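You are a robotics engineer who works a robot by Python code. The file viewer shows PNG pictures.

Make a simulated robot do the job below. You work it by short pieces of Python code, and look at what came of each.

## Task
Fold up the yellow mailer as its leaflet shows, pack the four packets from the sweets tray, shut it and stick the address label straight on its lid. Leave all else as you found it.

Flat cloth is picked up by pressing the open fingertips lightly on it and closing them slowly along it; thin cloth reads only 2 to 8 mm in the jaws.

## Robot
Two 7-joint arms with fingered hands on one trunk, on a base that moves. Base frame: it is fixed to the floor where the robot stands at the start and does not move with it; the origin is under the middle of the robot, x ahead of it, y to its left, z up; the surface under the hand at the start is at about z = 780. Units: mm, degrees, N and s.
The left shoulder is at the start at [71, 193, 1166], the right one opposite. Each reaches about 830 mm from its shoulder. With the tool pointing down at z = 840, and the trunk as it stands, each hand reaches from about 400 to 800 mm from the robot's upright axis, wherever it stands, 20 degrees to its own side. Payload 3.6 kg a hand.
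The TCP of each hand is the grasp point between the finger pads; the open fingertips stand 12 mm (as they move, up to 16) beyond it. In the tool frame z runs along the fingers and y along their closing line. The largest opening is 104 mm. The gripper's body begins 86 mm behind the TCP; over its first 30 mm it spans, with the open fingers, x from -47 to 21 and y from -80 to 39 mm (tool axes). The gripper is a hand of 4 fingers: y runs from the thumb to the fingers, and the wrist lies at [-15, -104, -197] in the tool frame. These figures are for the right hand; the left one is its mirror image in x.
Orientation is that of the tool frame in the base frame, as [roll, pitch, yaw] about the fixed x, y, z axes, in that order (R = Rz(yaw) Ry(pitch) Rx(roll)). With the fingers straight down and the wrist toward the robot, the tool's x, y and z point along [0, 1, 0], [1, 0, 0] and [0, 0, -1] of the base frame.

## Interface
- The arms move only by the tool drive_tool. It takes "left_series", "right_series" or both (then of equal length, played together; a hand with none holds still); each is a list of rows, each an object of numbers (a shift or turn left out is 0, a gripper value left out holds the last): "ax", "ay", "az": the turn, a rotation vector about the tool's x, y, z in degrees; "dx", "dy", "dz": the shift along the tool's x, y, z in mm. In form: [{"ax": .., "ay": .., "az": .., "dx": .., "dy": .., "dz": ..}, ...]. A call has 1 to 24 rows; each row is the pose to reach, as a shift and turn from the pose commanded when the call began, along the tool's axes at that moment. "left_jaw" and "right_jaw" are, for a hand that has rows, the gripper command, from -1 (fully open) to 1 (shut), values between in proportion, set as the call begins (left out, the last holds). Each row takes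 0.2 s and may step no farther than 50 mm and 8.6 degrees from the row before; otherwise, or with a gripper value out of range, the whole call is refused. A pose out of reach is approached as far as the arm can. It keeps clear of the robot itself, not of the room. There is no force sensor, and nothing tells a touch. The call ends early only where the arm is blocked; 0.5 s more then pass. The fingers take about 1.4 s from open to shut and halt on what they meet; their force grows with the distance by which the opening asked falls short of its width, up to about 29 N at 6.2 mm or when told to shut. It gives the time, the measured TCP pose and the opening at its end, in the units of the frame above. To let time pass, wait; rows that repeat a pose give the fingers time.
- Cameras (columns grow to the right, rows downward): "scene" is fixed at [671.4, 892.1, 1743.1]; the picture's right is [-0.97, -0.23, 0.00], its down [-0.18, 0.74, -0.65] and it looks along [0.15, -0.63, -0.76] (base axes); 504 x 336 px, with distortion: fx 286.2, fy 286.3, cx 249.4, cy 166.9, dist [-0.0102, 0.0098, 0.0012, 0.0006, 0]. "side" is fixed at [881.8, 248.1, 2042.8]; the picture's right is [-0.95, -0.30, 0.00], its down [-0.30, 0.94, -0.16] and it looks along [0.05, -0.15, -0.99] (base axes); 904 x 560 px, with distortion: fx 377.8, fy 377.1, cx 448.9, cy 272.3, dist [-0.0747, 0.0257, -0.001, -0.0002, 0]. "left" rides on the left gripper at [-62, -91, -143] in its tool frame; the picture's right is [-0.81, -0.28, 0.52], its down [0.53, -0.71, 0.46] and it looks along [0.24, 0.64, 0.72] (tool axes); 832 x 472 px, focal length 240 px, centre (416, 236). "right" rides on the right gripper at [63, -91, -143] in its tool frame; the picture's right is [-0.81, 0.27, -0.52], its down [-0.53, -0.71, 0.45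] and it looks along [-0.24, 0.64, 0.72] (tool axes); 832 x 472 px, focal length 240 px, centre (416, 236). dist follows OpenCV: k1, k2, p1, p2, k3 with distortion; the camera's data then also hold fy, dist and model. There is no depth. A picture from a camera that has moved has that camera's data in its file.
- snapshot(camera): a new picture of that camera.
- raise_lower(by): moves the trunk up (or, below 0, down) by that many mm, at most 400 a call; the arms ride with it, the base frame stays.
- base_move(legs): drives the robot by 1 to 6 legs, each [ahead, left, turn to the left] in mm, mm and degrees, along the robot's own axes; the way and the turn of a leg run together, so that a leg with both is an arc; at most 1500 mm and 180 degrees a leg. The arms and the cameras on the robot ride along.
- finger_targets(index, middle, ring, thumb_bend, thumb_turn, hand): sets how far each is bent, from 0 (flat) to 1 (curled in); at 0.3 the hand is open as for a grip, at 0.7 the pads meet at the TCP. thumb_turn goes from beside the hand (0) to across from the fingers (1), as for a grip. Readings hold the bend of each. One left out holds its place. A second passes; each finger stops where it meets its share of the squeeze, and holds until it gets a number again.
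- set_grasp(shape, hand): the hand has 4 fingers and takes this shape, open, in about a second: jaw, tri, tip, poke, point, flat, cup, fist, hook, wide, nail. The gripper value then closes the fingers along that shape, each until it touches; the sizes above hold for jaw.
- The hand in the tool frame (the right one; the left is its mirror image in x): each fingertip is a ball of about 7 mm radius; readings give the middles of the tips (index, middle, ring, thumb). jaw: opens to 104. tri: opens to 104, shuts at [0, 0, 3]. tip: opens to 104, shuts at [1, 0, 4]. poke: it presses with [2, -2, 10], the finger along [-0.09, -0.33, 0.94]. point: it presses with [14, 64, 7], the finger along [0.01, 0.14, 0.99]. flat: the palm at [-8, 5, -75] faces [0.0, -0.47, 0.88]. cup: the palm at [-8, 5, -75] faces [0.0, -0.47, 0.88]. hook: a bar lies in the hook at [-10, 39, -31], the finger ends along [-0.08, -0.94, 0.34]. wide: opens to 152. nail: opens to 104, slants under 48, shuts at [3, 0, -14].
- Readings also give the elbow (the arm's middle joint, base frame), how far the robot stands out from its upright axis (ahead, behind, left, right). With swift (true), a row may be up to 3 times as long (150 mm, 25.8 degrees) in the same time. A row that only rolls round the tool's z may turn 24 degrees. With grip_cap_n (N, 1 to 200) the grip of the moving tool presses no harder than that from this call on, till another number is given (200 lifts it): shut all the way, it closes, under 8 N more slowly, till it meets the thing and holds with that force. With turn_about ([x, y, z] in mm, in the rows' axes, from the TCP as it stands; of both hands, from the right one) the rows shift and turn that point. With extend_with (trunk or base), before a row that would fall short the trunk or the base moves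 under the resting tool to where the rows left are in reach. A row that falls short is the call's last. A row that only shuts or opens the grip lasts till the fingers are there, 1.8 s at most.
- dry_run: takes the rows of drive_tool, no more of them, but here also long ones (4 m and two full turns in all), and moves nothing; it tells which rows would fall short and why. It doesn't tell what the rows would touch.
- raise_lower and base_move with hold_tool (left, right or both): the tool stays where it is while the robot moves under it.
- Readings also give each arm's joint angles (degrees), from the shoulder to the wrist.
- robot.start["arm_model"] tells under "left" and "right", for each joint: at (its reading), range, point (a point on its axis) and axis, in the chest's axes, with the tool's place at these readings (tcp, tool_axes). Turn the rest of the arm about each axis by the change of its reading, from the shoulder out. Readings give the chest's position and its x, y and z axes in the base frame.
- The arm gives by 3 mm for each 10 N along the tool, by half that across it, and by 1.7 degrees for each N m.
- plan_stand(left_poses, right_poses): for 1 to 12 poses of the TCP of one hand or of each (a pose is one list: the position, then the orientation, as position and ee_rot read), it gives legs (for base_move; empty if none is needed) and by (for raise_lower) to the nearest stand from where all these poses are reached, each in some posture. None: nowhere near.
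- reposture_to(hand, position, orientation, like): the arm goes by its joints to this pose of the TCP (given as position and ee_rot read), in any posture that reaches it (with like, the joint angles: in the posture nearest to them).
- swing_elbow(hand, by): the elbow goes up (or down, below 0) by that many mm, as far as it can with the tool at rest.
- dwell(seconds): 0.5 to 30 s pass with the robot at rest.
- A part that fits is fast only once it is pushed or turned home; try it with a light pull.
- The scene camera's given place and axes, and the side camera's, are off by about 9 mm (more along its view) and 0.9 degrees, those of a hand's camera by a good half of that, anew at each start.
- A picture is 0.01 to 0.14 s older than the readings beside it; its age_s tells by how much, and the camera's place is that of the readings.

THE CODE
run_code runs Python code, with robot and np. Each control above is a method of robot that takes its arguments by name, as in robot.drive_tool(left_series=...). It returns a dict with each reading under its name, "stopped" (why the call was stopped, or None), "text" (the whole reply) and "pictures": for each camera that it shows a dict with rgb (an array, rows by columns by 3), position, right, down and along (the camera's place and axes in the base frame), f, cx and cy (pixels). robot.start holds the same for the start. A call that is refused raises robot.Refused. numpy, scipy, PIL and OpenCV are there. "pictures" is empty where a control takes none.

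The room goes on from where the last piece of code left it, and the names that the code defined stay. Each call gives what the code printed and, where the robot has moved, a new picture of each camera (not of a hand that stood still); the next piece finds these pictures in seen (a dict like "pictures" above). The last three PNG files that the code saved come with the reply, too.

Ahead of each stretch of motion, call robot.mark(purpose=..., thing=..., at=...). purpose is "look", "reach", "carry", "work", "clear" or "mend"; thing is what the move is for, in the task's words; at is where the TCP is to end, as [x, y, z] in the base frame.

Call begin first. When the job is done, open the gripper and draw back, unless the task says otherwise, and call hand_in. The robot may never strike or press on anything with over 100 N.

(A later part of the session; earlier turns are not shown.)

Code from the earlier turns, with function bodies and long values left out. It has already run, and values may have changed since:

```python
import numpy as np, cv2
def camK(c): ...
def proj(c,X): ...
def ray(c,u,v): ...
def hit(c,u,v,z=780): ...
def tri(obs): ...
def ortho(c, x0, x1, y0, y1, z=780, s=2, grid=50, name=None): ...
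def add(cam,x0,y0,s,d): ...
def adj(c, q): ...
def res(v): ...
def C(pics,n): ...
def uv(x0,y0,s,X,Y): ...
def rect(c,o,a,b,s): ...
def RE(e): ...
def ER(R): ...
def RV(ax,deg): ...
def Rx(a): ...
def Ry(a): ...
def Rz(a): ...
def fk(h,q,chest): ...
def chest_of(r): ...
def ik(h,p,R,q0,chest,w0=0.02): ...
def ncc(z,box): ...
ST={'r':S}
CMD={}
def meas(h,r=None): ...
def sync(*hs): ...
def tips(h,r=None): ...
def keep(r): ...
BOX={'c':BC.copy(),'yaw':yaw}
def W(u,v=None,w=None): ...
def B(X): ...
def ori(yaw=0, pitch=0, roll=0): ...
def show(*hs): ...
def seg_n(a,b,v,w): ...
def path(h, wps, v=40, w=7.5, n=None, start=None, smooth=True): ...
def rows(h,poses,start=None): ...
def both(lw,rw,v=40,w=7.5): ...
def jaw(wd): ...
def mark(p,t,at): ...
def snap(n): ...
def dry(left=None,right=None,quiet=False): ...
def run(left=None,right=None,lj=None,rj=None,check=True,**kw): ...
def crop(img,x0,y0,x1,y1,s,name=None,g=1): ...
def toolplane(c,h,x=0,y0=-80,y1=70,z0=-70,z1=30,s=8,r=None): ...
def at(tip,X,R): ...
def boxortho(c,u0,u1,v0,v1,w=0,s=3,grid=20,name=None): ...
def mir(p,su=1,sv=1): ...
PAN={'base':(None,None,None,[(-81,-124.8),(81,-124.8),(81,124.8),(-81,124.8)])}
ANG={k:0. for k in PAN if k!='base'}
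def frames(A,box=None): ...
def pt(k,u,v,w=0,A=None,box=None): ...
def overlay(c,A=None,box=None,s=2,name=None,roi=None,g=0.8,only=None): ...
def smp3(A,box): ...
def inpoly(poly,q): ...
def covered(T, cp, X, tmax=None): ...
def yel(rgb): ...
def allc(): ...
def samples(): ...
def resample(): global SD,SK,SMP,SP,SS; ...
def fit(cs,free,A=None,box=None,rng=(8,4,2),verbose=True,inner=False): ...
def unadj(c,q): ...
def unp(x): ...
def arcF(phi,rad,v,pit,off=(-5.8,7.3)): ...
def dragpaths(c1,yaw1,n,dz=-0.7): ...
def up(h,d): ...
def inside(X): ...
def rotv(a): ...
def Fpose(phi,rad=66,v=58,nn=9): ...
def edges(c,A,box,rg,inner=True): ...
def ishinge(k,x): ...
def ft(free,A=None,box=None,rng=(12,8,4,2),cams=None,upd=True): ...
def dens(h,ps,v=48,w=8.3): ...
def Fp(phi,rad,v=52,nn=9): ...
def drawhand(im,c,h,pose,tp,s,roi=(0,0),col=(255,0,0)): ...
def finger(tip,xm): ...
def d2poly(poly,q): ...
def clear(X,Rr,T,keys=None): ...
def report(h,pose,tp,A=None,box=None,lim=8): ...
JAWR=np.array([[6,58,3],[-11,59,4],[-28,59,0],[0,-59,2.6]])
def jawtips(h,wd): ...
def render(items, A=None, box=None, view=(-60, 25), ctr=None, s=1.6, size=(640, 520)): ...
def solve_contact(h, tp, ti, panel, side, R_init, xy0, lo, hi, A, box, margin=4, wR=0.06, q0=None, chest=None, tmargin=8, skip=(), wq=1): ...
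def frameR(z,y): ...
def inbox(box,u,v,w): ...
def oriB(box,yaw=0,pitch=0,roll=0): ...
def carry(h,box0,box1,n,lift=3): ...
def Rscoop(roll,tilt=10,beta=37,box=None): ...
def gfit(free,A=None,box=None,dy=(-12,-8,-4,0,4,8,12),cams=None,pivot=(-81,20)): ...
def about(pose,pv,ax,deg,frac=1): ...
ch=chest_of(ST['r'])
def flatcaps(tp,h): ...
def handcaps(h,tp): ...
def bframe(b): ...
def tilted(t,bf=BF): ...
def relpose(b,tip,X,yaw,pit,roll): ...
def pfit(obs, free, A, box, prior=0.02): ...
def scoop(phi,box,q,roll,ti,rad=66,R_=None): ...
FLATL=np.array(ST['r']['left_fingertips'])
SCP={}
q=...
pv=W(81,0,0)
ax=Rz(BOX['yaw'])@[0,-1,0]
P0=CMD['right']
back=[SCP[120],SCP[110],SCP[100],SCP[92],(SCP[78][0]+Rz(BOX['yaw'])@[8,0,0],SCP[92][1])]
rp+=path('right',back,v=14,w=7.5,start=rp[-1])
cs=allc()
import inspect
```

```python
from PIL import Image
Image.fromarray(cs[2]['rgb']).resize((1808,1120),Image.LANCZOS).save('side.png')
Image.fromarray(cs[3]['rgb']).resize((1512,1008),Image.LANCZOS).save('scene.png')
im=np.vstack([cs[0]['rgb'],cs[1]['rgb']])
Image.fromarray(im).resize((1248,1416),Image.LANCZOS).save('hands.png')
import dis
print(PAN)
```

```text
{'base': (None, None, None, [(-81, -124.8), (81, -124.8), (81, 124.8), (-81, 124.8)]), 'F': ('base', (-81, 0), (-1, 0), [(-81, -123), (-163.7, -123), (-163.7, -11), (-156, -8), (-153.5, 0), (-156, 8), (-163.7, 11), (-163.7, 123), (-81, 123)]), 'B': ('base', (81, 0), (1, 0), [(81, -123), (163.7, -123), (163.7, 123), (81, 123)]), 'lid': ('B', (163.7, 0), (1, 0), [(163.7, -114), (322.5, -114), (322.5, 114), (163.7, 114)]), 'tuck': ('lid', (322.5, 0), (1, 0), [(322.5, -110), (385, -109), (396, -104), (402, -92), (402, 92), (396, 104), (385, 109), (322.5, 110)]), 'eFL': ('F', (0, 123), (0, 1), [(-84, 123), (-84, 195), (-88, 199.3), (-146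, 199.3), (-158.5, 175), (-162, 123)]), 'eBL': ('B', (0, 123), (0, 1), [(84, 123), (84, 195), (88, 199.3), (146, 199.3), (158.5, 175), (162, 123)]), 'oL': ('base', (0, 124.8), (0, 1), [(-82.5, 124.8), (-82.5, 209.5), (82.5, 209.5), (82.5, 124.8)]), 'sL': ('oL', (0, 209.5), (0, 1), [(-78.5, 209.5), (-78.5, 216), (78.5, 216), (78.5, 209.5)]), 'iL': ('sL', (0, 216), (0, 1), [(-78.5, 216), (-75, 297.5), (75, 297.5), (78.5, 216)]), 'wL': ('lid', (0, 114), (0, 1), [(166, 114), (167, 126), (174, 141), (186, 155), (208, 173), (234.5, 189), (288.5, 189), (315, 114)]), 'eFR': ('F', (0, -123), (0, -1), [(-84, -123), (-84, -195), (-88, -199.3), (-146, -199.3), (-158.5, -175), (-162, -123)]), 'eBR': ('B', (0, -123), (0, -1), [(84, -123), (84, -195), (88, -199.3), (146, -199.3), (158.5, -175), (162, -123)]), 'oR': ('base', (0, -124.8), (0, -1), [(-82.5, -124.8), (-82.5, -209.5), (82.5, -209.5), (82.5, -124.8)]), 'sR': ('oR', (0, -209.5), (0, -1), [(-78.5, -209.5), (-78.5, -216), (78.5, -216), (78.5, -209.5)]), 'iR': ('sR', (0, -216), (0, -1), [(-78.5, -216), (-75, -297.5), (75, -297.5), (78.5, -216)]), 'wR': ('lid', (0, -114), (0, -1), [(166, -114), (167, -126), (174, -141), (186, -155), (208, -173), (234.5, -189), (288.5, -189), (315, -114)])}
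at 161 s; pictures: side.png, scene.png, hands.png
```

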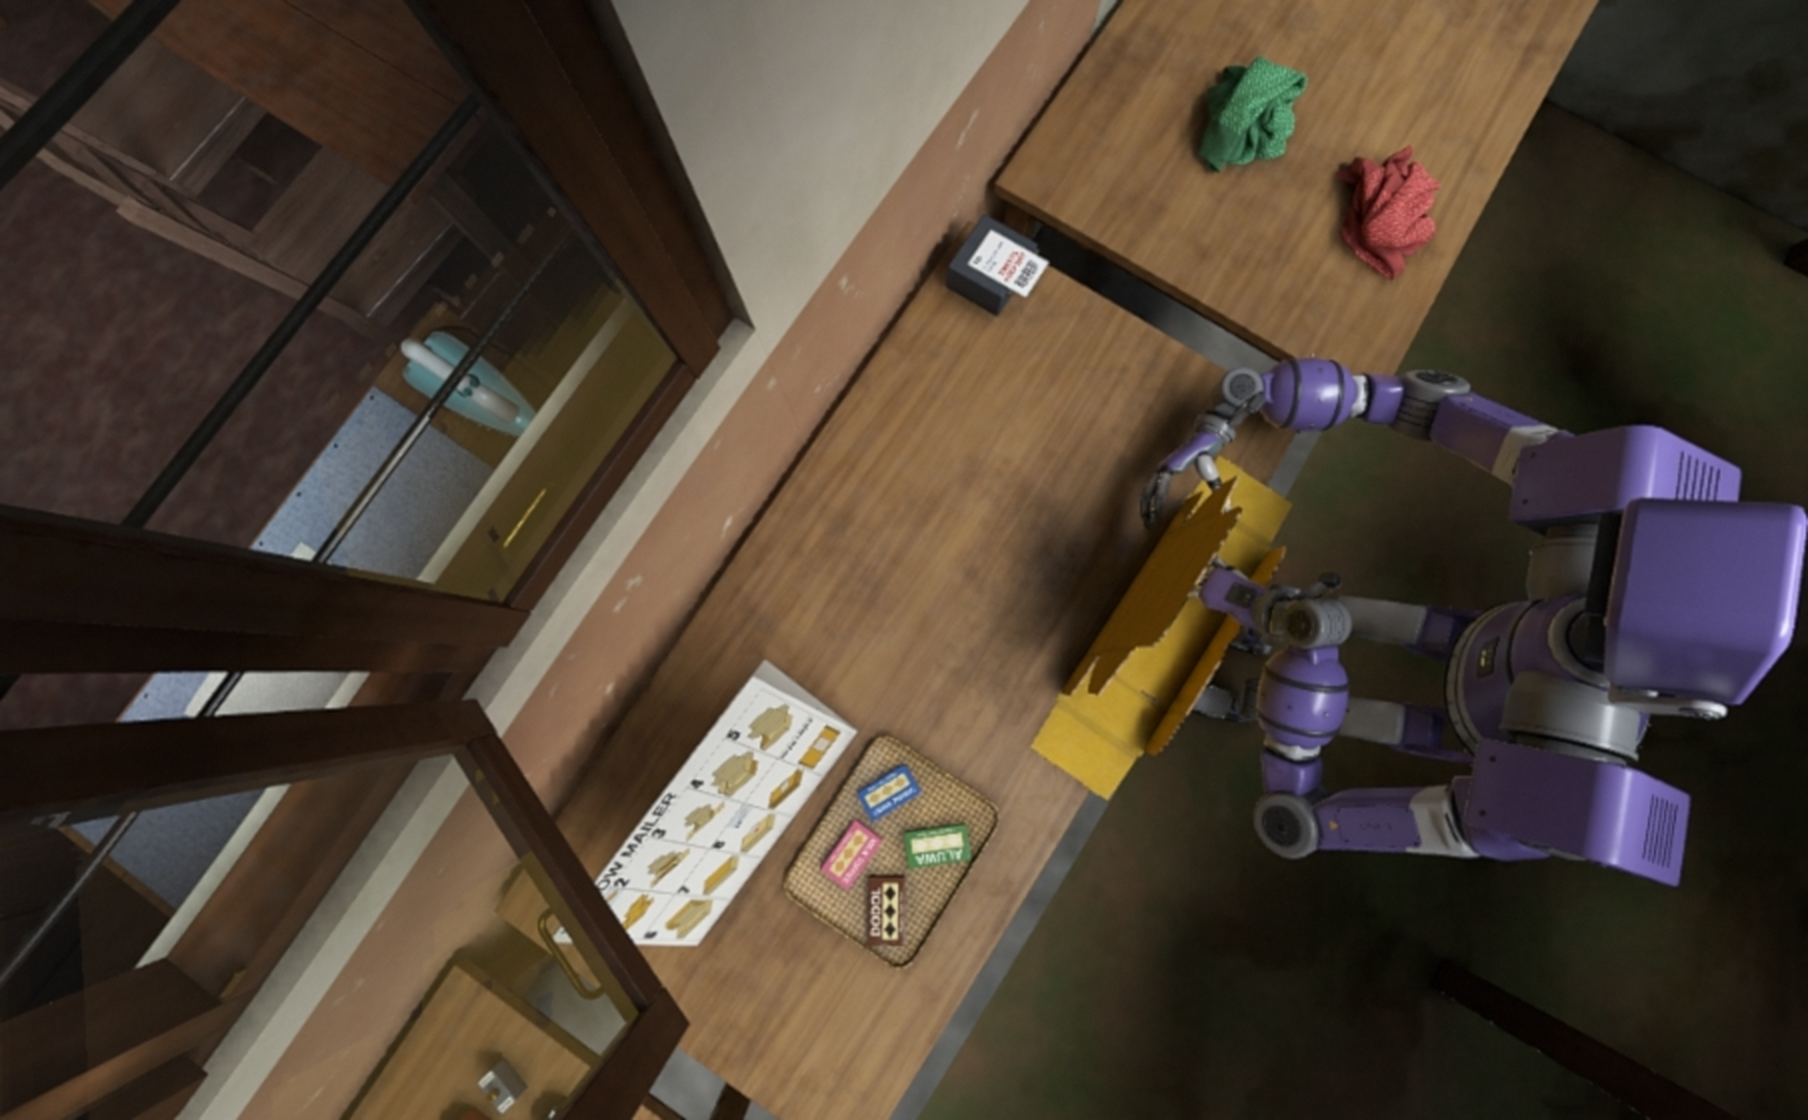

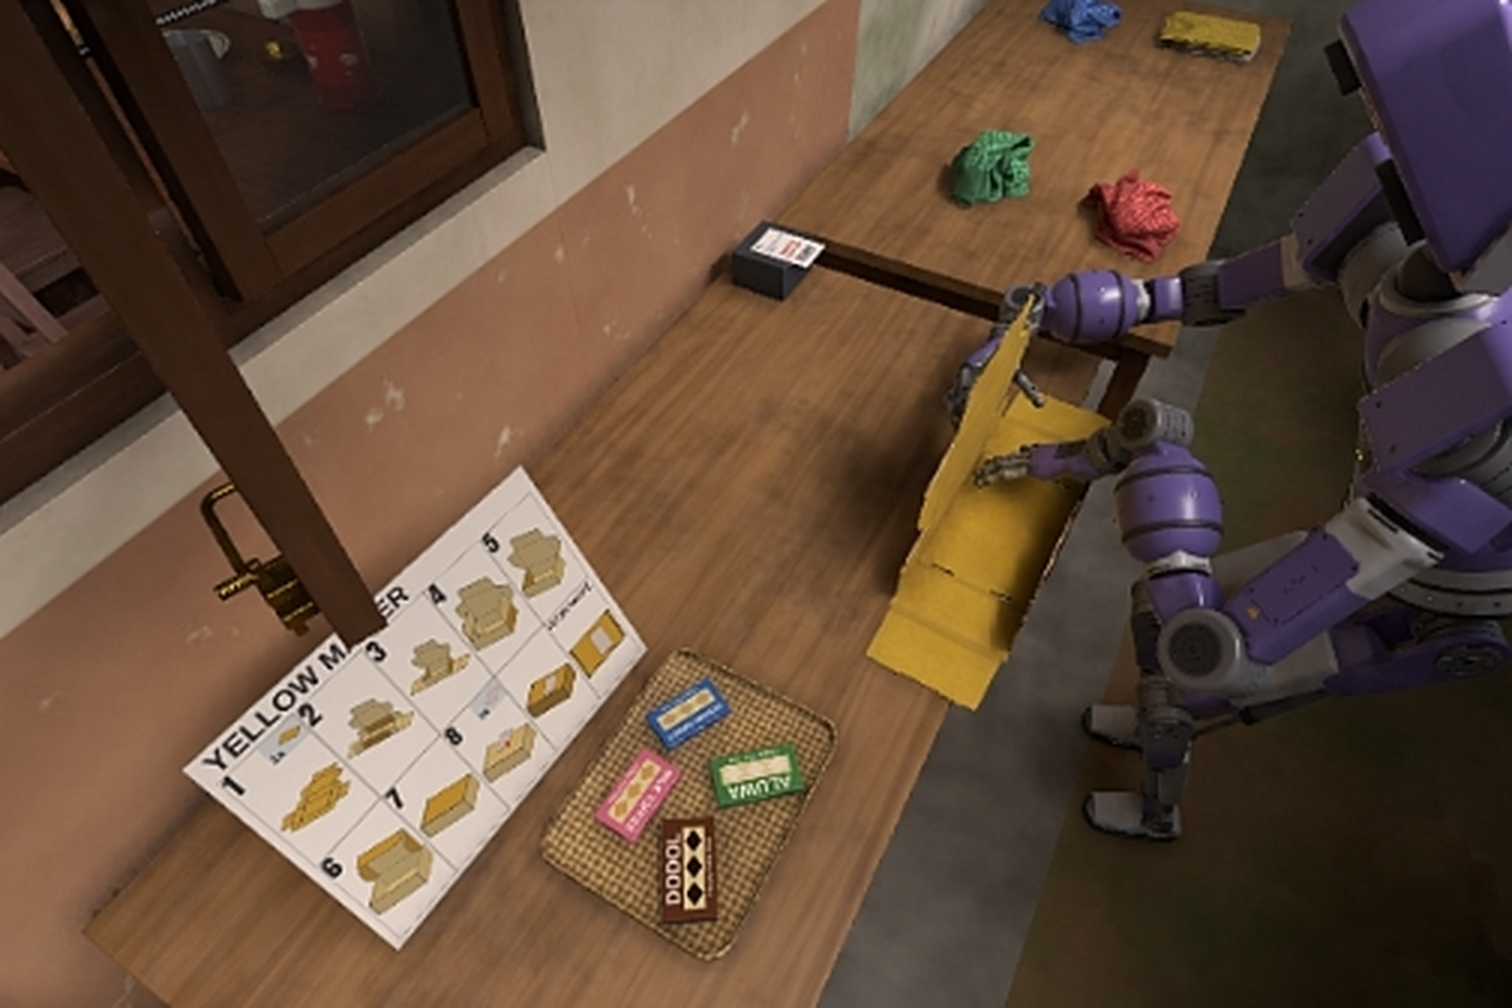

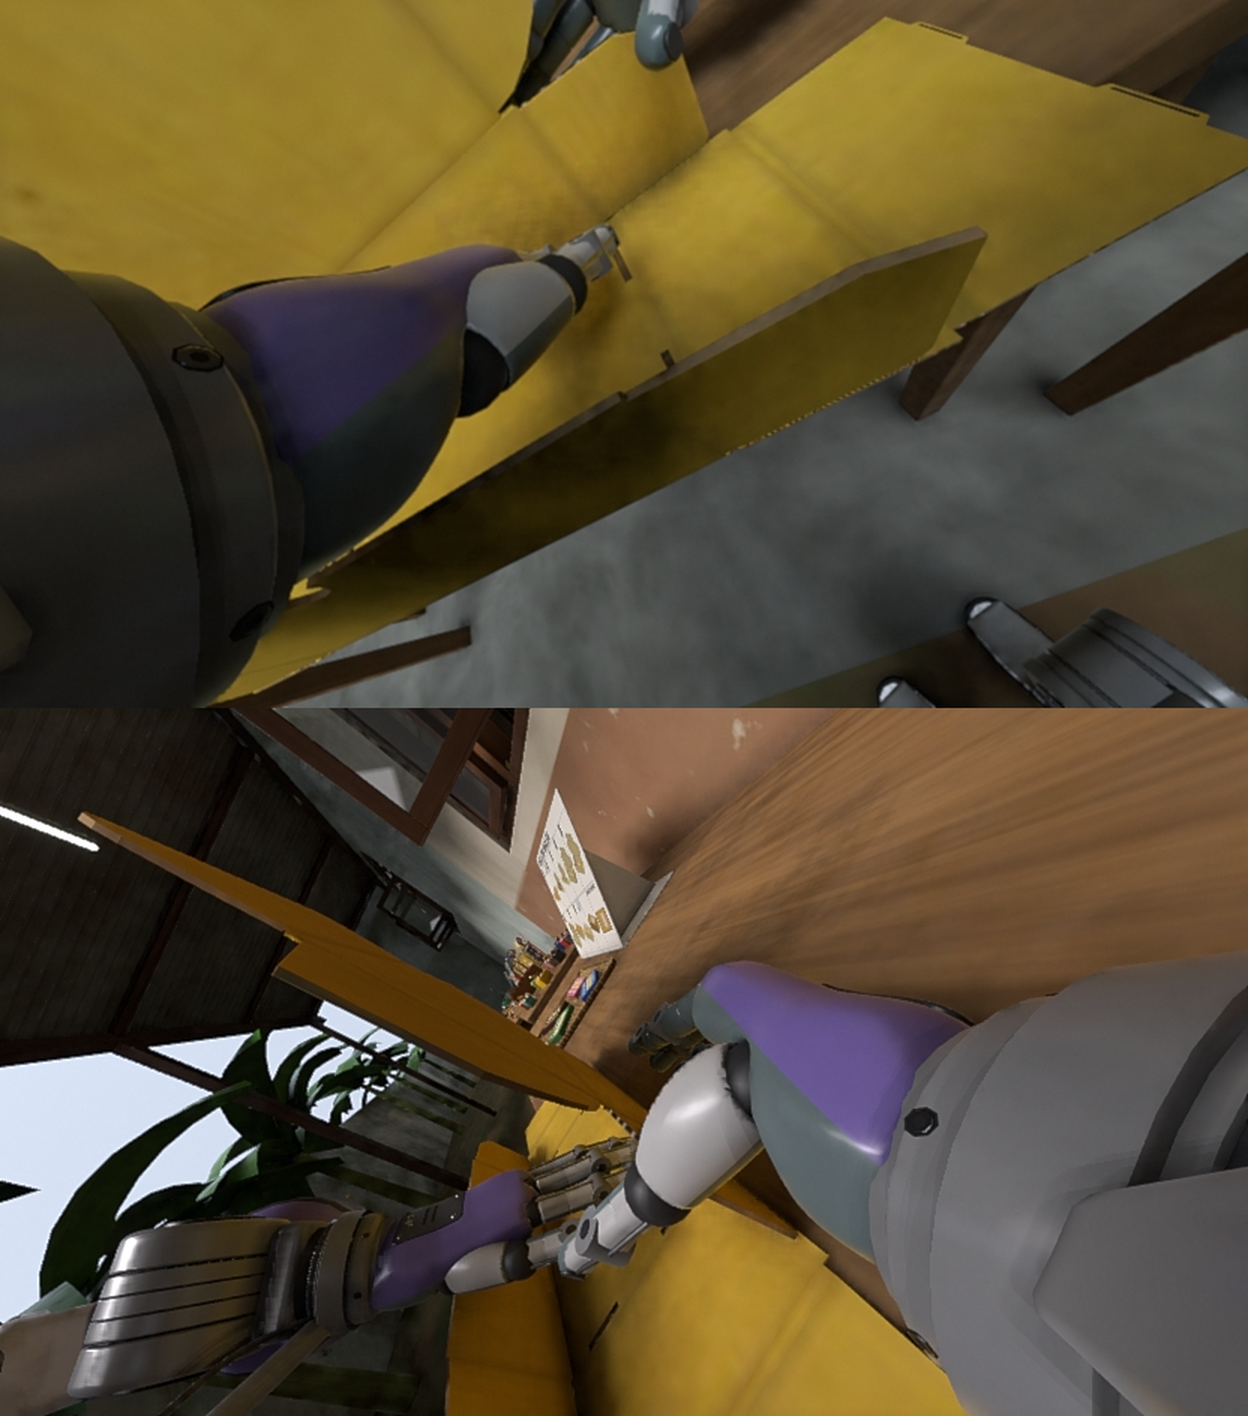

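```python
import inspect
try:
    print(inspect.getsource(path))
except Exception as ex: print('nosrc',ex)
print('CMD',CMD)
print('JAWR',JAWR); print('FLATL',FLATL)
print(jawtips('right',104), jawtips('right',20))
print(handcaps('right',jawtips('right',104)))
print(frames(ANG)['eBR'])
print(pt('eBR',120,-180))
print(ch)
print(robot.start['arm_model']['right'])
print(ST['r'].keys())
print(ST['r']['text'])
```

```text
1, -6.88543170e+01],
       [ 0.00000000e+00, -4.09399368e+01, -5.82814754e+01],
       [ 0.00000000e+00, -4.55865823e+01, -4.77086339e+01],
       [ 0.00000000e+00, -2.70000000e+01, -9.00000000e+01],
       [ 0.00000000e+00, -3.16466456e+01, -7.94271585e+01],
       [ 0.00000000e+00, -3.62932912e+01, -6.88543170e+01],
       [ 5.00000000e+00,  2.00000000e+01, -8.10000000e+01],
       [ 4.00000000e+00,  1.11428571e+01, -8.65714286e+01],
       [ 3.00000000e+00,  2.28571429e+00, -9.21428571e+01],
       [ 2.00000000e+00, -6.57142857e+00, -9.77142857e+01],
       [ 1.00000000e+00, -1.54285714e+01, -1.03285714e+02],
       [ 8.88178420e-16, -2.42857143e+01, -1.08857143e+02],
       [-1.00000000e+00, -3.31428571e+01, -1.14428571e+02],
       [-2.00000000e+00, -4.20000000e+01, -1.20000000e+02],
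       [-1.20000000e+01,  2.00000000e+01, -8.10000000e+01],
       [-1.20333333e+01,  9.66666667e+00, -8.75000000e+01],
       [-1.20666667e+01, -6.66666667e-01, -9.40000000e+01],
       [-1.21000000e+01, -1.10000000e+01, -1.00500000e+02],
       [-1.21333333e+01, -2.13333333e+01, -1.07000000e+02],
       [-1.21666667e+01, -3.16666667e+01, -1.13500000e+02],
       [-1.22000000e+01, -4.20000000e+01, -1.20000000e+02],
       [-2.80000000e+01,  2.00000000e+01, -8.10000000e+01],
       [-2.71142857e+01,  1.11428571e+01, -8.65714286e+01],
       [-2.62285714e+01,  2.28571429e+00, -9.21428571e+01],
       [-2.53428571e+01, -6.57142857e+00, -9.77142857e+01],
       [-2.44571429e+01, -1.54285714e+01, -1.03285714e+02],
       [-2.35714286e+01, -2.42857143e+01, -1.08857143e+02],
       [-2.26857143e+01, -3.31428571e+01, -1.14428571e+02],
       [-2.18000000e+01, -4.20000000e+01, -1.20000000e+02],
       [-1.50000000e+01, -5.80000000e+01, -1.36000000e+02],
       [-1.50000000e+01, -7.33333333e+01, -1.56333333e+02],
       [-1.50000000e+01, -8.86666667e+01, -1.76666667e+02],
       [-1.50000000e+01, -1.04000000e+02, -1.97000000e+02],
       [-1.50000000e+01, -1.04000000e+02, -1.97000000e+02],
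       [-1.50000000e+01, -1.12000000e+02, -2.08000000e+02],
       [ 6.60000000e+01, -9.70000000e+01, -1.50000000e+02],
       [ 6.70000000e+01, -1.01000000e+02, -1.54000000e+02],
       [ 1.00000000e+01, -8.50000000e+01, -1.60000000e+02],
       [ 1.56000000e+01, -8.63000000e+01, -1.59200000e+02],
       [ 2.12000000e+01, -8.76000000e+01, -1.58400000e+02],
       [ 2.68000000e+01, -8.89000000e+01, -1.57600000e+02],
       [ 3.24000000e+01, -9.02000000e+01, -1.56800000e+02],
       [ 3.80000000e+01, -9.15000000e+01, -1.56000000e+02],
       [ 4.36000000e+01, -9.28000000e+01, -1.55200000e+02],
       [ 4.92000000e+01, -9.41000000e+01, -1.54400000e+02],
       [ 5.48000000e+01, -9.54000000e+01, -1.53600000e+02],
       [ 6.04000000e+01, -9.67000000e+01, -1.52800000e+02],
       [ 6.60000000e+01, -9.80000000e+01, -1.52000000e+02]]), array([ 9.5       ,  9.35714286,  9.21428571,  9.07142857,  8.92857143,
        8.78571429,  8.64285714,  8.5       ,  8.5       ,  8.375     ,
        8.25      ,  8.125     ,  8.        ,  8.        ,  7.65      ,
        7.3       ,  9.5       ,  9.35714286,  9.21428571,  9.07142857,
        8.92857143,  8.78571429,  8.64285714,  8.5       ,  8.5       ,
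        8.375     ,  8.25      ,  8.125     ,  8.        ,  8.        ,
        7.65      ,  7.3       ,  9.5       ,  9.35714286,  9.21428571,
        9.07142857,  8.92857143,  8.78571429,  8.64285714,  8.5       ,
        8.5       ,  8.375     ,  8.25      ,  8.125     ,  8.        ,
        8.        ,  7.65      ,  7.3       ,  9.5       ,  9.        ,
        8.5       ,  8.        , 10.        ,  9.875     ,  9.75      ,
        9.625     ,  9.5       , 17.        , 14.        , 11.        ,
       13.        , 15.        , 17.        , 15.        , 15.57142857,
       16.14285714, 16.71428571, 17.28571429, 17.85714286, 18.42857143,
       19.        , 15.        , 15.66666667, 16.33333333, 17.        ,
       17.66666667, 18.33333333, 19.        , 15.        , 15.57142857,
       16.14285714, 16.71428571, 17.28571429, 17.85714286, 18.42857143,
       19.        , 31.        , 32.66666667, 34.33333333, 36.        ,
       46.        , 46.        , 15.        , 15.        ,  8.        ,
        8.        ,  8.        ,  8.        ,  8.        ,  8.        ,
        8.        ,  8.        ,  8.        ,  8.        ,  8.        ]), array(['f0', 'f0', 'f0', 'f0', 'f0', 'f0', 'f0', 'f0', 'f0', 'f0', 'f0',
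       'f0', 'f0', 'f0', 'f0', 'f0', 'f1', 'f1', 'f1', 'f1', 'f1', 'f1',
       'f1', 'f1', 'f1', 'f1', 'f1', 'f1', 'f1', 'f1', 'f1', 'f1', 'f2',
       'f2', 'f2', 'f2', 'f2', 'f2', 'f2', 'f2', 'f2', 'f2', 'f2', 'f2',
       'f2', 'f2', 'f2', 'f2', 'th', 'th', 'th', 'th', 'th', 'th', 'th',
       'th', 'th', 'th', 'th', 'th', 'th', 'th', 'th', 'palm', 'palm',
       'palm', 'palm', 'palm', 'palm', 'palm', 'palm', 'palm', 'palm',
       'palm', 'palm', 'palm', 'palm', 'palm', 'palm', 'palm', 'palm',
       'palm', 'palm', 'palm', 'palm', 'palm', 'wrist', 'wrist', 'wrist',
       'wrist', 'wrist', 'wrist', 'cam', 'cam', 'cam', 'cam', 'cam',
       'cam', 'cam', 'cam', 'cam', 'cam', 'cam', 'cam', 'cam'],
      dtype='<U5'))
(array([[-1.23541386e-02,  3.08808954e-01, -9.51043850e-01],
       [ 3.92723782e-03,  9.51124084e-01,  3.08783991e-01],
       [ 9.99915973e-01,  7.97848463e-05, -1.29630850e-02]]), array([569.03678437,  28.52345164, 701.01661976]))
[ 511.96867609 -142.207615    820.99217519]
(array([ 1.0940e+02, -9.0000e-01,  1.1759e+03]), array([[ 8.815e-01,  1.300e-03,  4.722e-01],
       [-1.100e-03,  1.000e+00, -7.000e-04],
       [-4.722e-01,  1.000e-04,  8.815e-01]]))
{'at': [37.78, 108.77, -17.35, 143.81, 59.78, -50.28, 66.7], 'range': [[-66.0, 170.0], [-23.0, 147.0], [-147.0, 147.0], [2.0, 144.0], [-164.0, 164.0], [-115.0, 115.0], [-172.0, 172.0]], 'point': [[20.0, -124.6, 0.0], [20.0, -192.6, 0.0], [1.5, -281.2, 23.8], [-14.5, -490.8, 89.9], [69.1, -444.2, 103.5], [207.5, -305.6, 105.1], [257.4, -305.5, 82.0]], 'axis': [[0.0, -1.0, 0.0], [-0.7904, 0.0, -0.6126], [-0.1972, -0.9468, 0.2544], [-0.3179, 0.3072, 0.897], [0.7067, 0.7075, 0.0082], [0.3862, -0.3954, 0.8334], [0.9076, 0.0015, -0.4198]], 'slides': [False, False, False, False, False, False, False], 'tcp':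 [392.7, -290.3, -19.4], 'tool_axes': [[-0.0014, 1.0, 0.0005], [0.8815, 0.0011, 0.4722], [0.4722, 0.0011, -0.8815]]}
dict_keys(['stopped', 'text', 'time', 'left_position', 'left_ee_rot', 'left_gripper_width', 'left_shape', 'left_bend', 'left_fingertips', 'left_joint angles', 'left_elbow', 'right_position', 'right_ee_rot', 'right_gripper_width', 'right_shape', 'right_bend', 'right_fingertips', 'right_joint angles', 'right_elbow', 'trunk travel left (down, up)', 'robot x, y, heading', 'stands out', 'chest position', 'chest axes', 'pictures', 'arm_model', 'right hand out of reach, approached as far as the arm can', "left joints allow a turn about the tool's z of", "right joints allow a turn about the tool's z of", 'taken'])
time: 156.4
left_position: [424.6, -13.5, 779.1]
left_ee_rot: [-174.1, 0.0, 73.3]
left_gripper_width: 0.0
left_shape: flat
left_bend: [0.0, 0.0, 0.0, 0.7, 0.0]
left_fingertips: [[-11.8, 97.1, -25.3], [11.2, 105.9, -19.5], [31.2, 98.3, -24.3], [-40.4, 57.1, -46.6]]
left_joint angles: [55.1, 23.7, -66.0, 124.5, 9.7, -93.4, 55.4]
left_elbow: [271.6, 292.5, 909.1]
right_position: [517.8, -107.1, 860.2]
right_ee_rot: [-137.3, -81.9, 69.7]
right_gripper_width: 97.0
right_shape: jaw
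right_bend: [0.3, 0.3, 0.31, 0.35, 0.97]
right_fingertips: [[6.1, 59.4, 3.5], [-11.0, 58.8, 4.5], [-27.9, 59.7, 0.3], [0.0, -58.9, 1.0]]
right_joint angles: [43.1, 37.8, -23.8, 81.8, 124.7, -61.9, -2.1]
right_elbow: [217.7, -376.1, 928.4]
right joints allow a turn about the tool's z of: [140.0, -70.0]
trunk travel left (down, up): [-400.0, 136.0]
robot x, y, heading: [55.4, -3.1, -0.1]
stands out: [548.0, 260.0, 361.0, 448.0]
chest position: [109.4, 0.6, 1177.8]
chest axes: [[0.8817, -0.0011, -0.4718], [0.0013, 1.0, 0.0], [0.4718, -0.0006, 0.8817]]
at 161 s; pictures: none, as the robot has not moved
```

```python
print('CMD',{h:(np.round(B(CMD[h][0]),1)) for h in CMD})
def Rbox(box=None):
    box=box or BOX; return Rz(box['yaw'])
print(np.round(Rbox(),3))
def Rside(h,beta,roll,tilt=0,box=None):
    s=1 if h=='right' else -1
    b_,r_=np.radians(beta),np.radians(roll)
    z=np.array([-np.sin(b_)*np.sin(r_), s*np.cos(b_)*np.sin(r_), -np.cos(r_)])
    y=np.array([np.cos(b_), s*np.sin(b_),0.])
    x=np.cross(y,z)
    return Rbox(box)@np.c_[x,y,z]@Rz(tilt*s)
print(np.round(Rbox().T@CMD['right'][1],2)); print(np.round(Rbox().T@Rside('right',38,80),2))
tl=np.array(ST['r']['left_fingertips'])
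pl,Rl=CMD['left']
for du,dv in [(0,0),(-22,87)]:
    pp=pl+Rbox()@np.array([du,dv,0.])
    A=dict(ANG); A['eBR']=132;A['eFR']=132
    print(du,dv,report('left',(pp,Rl),tl,A,lim=25))
    print(ik('left',pp,Rl,np.array(ST['r']['left_joint angles']),ch))
print(jaw(104),jaw(52),jaw(0))
print(np.round(jawtips('right',52),1))
```

```text
CMD {'left': array([-42.7, -82.8,  -6.2]), 'right': array([  76.2, -143.3,   77. ])}
[[ 0.953  0.303  0.   ]
 [-0.303  0.953  0.   ]
 [ 0.     0.     1.   ]]
[[ 0.    0.77 -0.64]
 [ 0.14  0.64  0.76]
 [ 0.99 -0.09 -0.11]]
[[-0.11  0.79 -0.61]
 [ 0.14  0.62  0.78]
 [ 0.98  0.   -0.17]]
0 0 f0-base:-3 f1-base:-7 f2-base:-4 th-base:22 palm-F:17 wrist-F:22 th-F:11 f0-B:15 f1-B:8 f2-B:15 f0-eFR:16 f1-eFR:11 f2-eFR:17 palm-eFR:-3 th-eFR:-13 f0-eBR:-9 f1-eBR:-8 f2-eBR:10 palm-eBR:20 f0-oR:24 th-oR:22 f0-table:-0 f1-table:-7 f2-table:-2 th-table:25
(array([ 55.57623343,  23.31876049, -65.18351216, 123.43458661,
        12.05161064, -94.28507952,  54.80298257]), np.float64(0.0002367063216926294), np.float64(0.0002115969257211289))
-22 87 f0-base:-3 f1-base:-7 f2-base:-4 th-base:22 palm-F:4 th-F:-4 f0-table:-0 f1-table:-7 f2-table:-2 th-table:25
(array([ 52.78265568,  40.59027963, -59.10083706, 130.30332048,
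        19.56905619, -85.14503305,  52.153947  ]), np.float64(0.002552981770267753), np.float64(0.0016018176936232712))
-1.0 0.0 1.0
[[  6.   33.    4. ]
 [-11.   33.    4. ]
 [-27.5  34.    0. ]
 [  0.  -33.    3. ]]
at 161 s; pictures: none, as the robot has not moved
```

```python
mark('reach','right ears of the mailer',W(0,-178,46))
r=robot.set_grasp(shape='wide',hand='right'); keep(r); show()
```

```text
left tcp(box) [-42.1 -83.7  -2.9] meas-cmd [ 0.6 -0.9  3.3] dang [-0.6 -2.  -0.1] w 0.0 q [55.1, 23.7, -66.0, 124.5, 9.7, -93.4, 55.4]
   tips(tool) [[-11.8, 97.1, -25.3], [11.2, 105.9, -19.5], [31.2, 98.3, -24.3], [-40.4, 57.1, -46.6]] bend [0.0, 0.0, 0.0, 0.7, 0.0]
   tips(box) [[57.2, -93.9, 12.3], [65.0, -70.8, 5.6], [57.6, -50.9, 11.2], [20.1, -123.1, 37.6]]
right tcp(box) [  74.9 -144.7   78.1] meas-cmd [-1.3 -1.4  1.1] dang [ 0.3  0.2 -0.1] w 149.2 q [43.1, 37.9, -23.7, 81.9, 124.7, -61.8, -2.2]
   tips(tool) [[5.9, 82.1, -13.1], [-10.6, 83.0, -11.6], [-26.8, 79.0, -12.8], [0.4, -83.1, -14.1]] bend [0.15, 0.16, 0.16, 0.0, 1.0]
   tips(box) [[146.2, -101.6, 77.5], [145.9, -102.2, 60.9], [143.5, -107.9, 45.3], [20.4, -208.2, 87.9]]
at 162 s; pictures: scene, right, side
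```

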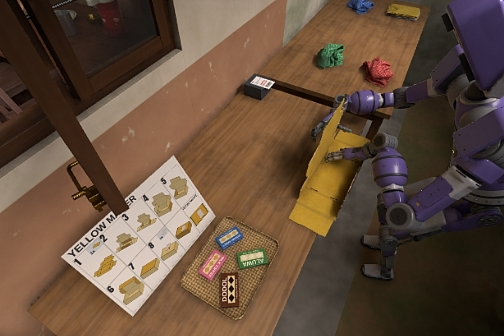

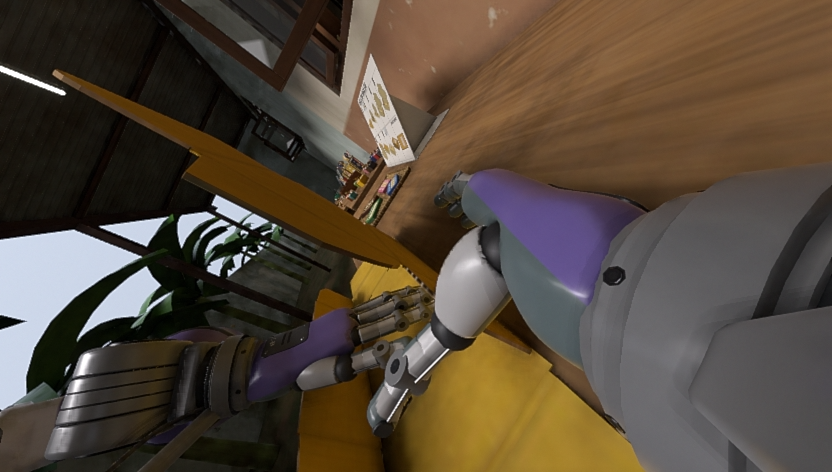

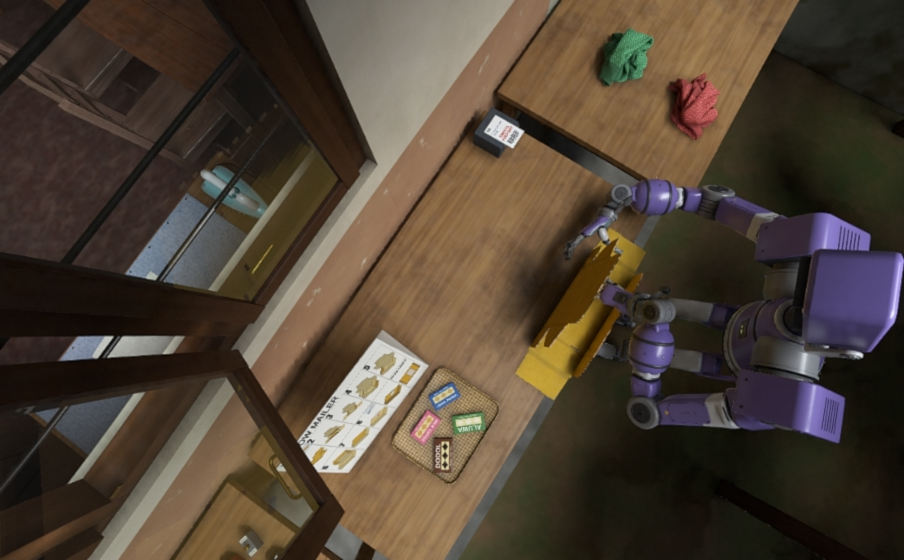

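```python
WIDER=np.array(ST['r']['right_fingertips'])
WIDEL=WIDER*np.array([-1,1,1])
def earpose(h,u,v,w,beta,roll,box=None):
    s=1 if h=='right' else -1
    R_=Rside(h,beta,roll,0,box)
    T=(WIDER if h=='right' else WIDEL)
    X=inbox(box or BOX,u,v*s,w)
    return (X-R_@T[0],R_)
wp=[(120,-168,52,26,74,0),(84,-178,50,21,72,5),(58,-175,50,16,70,35),(62,-171,50,2,70,32)]
q=np.array(ST['r']['right_joint angles'])
for u,v,w,be,ro,ea in wp:
    ps=earpose('right',u,v,w,be,ro)
    A=dict(ANG);A['eBR']=ea
    q,e1,e2=ik('right',ps[0],ps[1],q,ch)
    print(np.round(B(ps[0])),np.round([B(ps[0]+ps[1]@t) for t in WIDER]).tolist(),report('right',ps,WIDER,A,lim=14),np.round(q),round(e1,1))
R_=Rside('right',0,70)
for v,ea in [(-170,65),(-131,90),(-92,132)]:
    ps=(W(0,v,46),R_); A=dict(ANG);A['eBR']=ea;A['eFR']=ea
    q,e1,e2=ik('right',ps[0],ps[1],q,ch)
    T=jawtips('right',52)
    print(np.round([B(ps[0]+ps[1]@t) for t in T]).tolist(),report('right',ps,T,A,lim=14),np.round(q),round(e1,1))
# left-hand shift
pl,Rl=CMD['left']
d=Rbox()@np.array([-5,88,0.])
lw=[(pl+np.array([0,0,22.])+0.12*d,Rl),(pl+np.array([0,0,22.])+0.9*d,Rl),(pl+d,Rl)]
Lp=path('left',lw,v=30); print(len(Lp),[np.round(B(x[0])).tolist() for x in Lp])
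```

```text
[  41. -194.   43.] [[120.0, -168.0, 52.0], [122.0, -170.0, 36.0], [121.0, -177.0, 20.0], [-27.0, -243.0, 47.0]]  [ 19.  43. -11.  99. 121. -45. -10.] 0.0
[   4. -197.   40.] [[84.0, -178.0, 50.0], [86.0, -181.0, 34.0], [85.0, -188.0, 19.0], [-69.0, -240.0, 45.0]] f0-eBR:-1 f1-eBR:-1 f2-eBR:1 f2-oR:10 f2-table:13 [  7.  44.  -7. 110. 117. -35.  -9.] 0.0
[ -24. -188.   40.] [[58.0, -175.0, 50.0], [60.0, -179.0, 34.0], [58.0, -186.0, 19.0], [-100.0, -223.0, 45.0]] f0-eBR:3 f1-eBR:7 f2-eBR:9 f2-oR:11 f2-table:13 [ -1.  45.  -8. 119. 111. -23.  -5.] 0.0
[ -20. -164.   40.] [[62.0, -171.0, 50.0], [63.0, -175.0, 34.0], [59.0, -182.0, 19.0], [-103.0, -180.0, 45.0]] th-eFR:12 f0-eBR:1 f1-eBR:3 f2-eBR:5 f2-oR:11 f2-table:13 [  4.  53. -28. 125. 123.  10. -14.] 0.0
[[33.0, -164.0, 50.0], [33.0, -170.0, 34.0], [34.0, -179.0, 20.0], [-33.0, -167.0, 45.0]] th-eFR:10 f0-eBR:9 f2-oR:12 [  7.  55. -29. 125. 126.  12. -14.] 0.0
[[33.0, -125.0, 50.0], [33.0, -131.0, 34.0], [34.0, -140.0, 20.0], [-33.0, -128.0, 45.0]] th-eFR:-4 f0-eBR:-6 f1-eBR:-0 f2-eBR:9 f2-oR:12 [ 18.  53. -41. 125. 135.  19. -23.] 0.0
[[33.0, -86.0, 50.0], [33.0, -92.0, 34.0], [34.0, -101.0, 20.0], [-33.0, -89.0, 45.0]] f2-base:12 th-eFR:-2 f0-eBR:-4 f1-eBR:0 f2-eBR:6 [ 27.  49. -50. 123. 141.  24. -30.] 0.0
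5 [[-43.0, -76.0, 7.0], [-44.0, -53.0, 16.0], [-46.0, -24.0, 16.0], [-47.0, -0.0, 7.0], [-48.0, 5.0, -6.0]]
at 162 s; pictures: none, as the robot has not moved
```

```python
pl,Rl=CMD['left']
d=Rbox()@np.array([-5,88,0.]); Z=np.array([0,0,1.])
Lp=[(pl+12*Z,Rl),(pl+22*Z+0.15*d,Rl),(pl+25*Z+0.5*d,Rl),(pl+22*Z+0.85*d,Rl),(pl+12*Z+d,Rl),(pl+4*Z+d,Rl),(pl+d-0.5*Z,Rl)]
Rp=path('right',[earpose('right',120,-168,52,26,74)],n=7)
mark('reach','mailer base and its right ears',Rp[-1][0])
r=run(Lp,Rp)
Rp=path('right',[earpose('right',*x[:5]) for x in wp[1:]],v=16,w=4)
print(len(Rp))
mark('work','right ears of the mailer',Rp[-1][0])
r=run(None,Rp); show()
```

```text
9
left tcp(box) [-46.3   6.6  -3.3] meas-cmd [1.4 1.4 3.4] dang [-0.2 -1.3  0.3] w 0.0 q [52.9, 38.6, -57.4, 127.7, 19.0, -84.3, 50.3]
   tips(tool) [[-11.7, 96.8, -26.1], [12.5, 109.0, -23.3], [33.9, 96.8, -22.8], [-40.4, 57.1, -46.6]] bend [0.0, 0.0, 0.0, 0.7, 0.0]
   tips(box) [[53.2, -2.7, 11.3], [64.3, 21.8, 7.2], [51.6, 42.9, 8.2], [16.9, -32.4, 36.2]]
right tcp(box) [ -21.5 -163.4   38.3] meas-cmd [-1.1  0.2 -1.7] dang [ 0.2 -0.   0. ] w 151.3 q [6.4, 55.7, -31.7, 124.5, 112.9, 11.9, -2.9]
   tips(tool) [[6.1, 80.3, -12.9], [-12.0, 83.1, -13.0], [-25.9, 83.8, -16.8], [-0.7, -84.0, -15.5]] bend [0.15, 0.16, 0.13, 0.0, 1.0]
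   tips(box) [[59.1, -170.6, 48.4], [62.1, -176.8, 31.4], [63.1, -185.0, 19.6], [-104.9, -181.2, 42.9]]
at 166 s; pictures: scene, right, left, side
```

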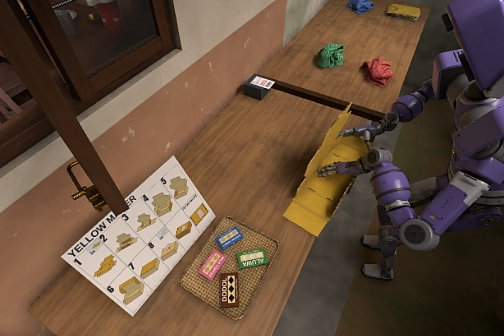

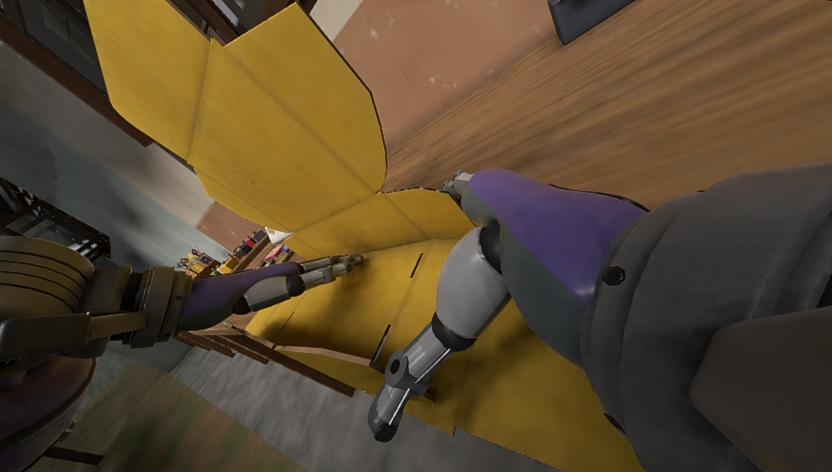

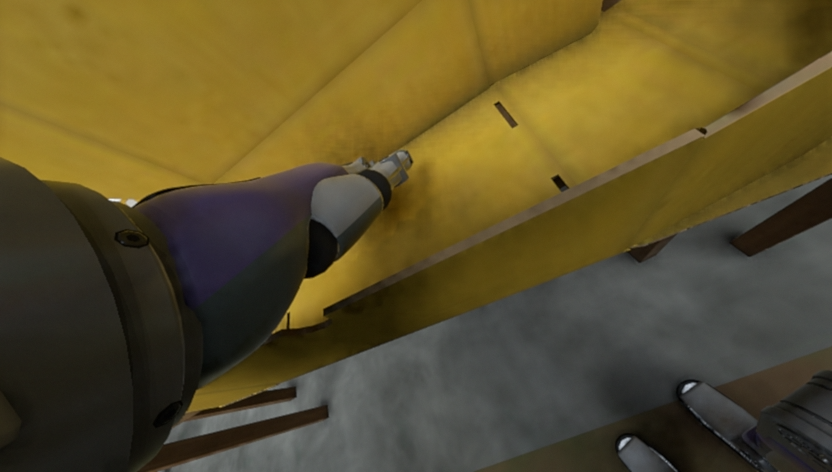

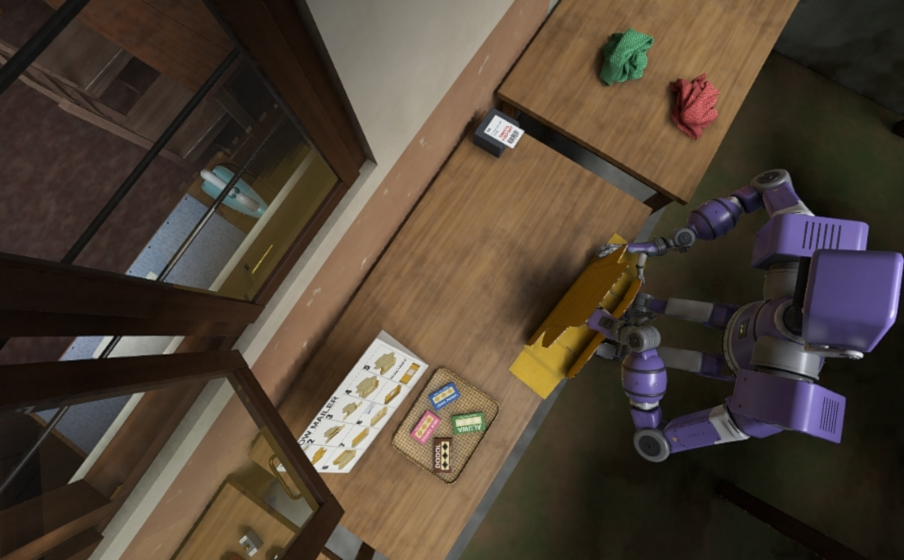

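```python
cs=allc()
import copy
BOX0=copy.deepcopy(BOX)
BOX['yaw']-=4; ANG['eBR']=20; ANG['B']=94
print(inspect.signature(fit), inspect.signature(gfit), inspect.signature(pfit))
try:
    print(ft(['x','y','yaw','B','F','eBR','lid'],rng=(16,12,8,4,2)))
except Exception as ex:
    import traceback; traceback.print_exc()
print(BOX,{k:round(float(v),1) for k,v in ANG.items()})
overlay(cs[1],name='o1.png'); overlay(cs[0],name='o0.png'); overlay(cs[2],s=5,roi=(480,200,700,420),name='o2.png')
```

```text
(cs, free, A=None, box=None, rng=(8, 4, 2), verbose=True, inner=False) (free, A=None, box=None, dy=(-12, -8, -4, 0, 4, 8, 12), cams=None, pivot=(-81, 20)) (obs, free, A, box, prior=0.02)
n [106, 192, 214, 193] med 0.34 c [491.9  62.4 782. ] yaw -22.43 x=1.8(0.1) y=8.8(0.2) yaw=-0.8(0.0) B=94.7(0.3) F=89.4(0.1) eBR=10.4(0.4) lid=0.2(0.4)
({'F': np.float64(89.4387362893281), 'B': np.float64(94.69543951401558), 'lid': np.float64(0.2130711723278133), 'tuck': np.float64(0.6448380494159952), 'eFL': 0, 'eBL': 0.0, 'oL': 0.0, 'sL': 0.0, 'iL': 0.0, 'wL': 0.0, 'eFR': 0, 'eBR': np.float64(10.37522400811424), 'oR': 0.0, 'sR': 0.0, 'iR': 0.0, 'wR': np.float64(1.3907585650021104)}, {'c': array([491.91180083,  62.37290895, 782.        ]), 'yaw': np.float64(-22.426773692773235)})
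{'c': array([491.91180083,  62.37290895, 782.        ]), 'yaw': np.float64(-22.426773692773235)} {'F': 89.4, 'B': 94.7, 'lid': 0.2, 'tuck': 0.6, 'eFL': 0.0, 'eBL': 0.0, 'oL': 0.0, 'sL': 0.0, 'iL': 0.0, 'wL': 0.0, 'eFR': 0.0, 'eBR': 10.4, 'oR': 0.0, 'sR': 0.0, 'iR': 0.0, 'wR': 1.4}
at 166 s; pictures: o1.png, o0.png, o2.png
```

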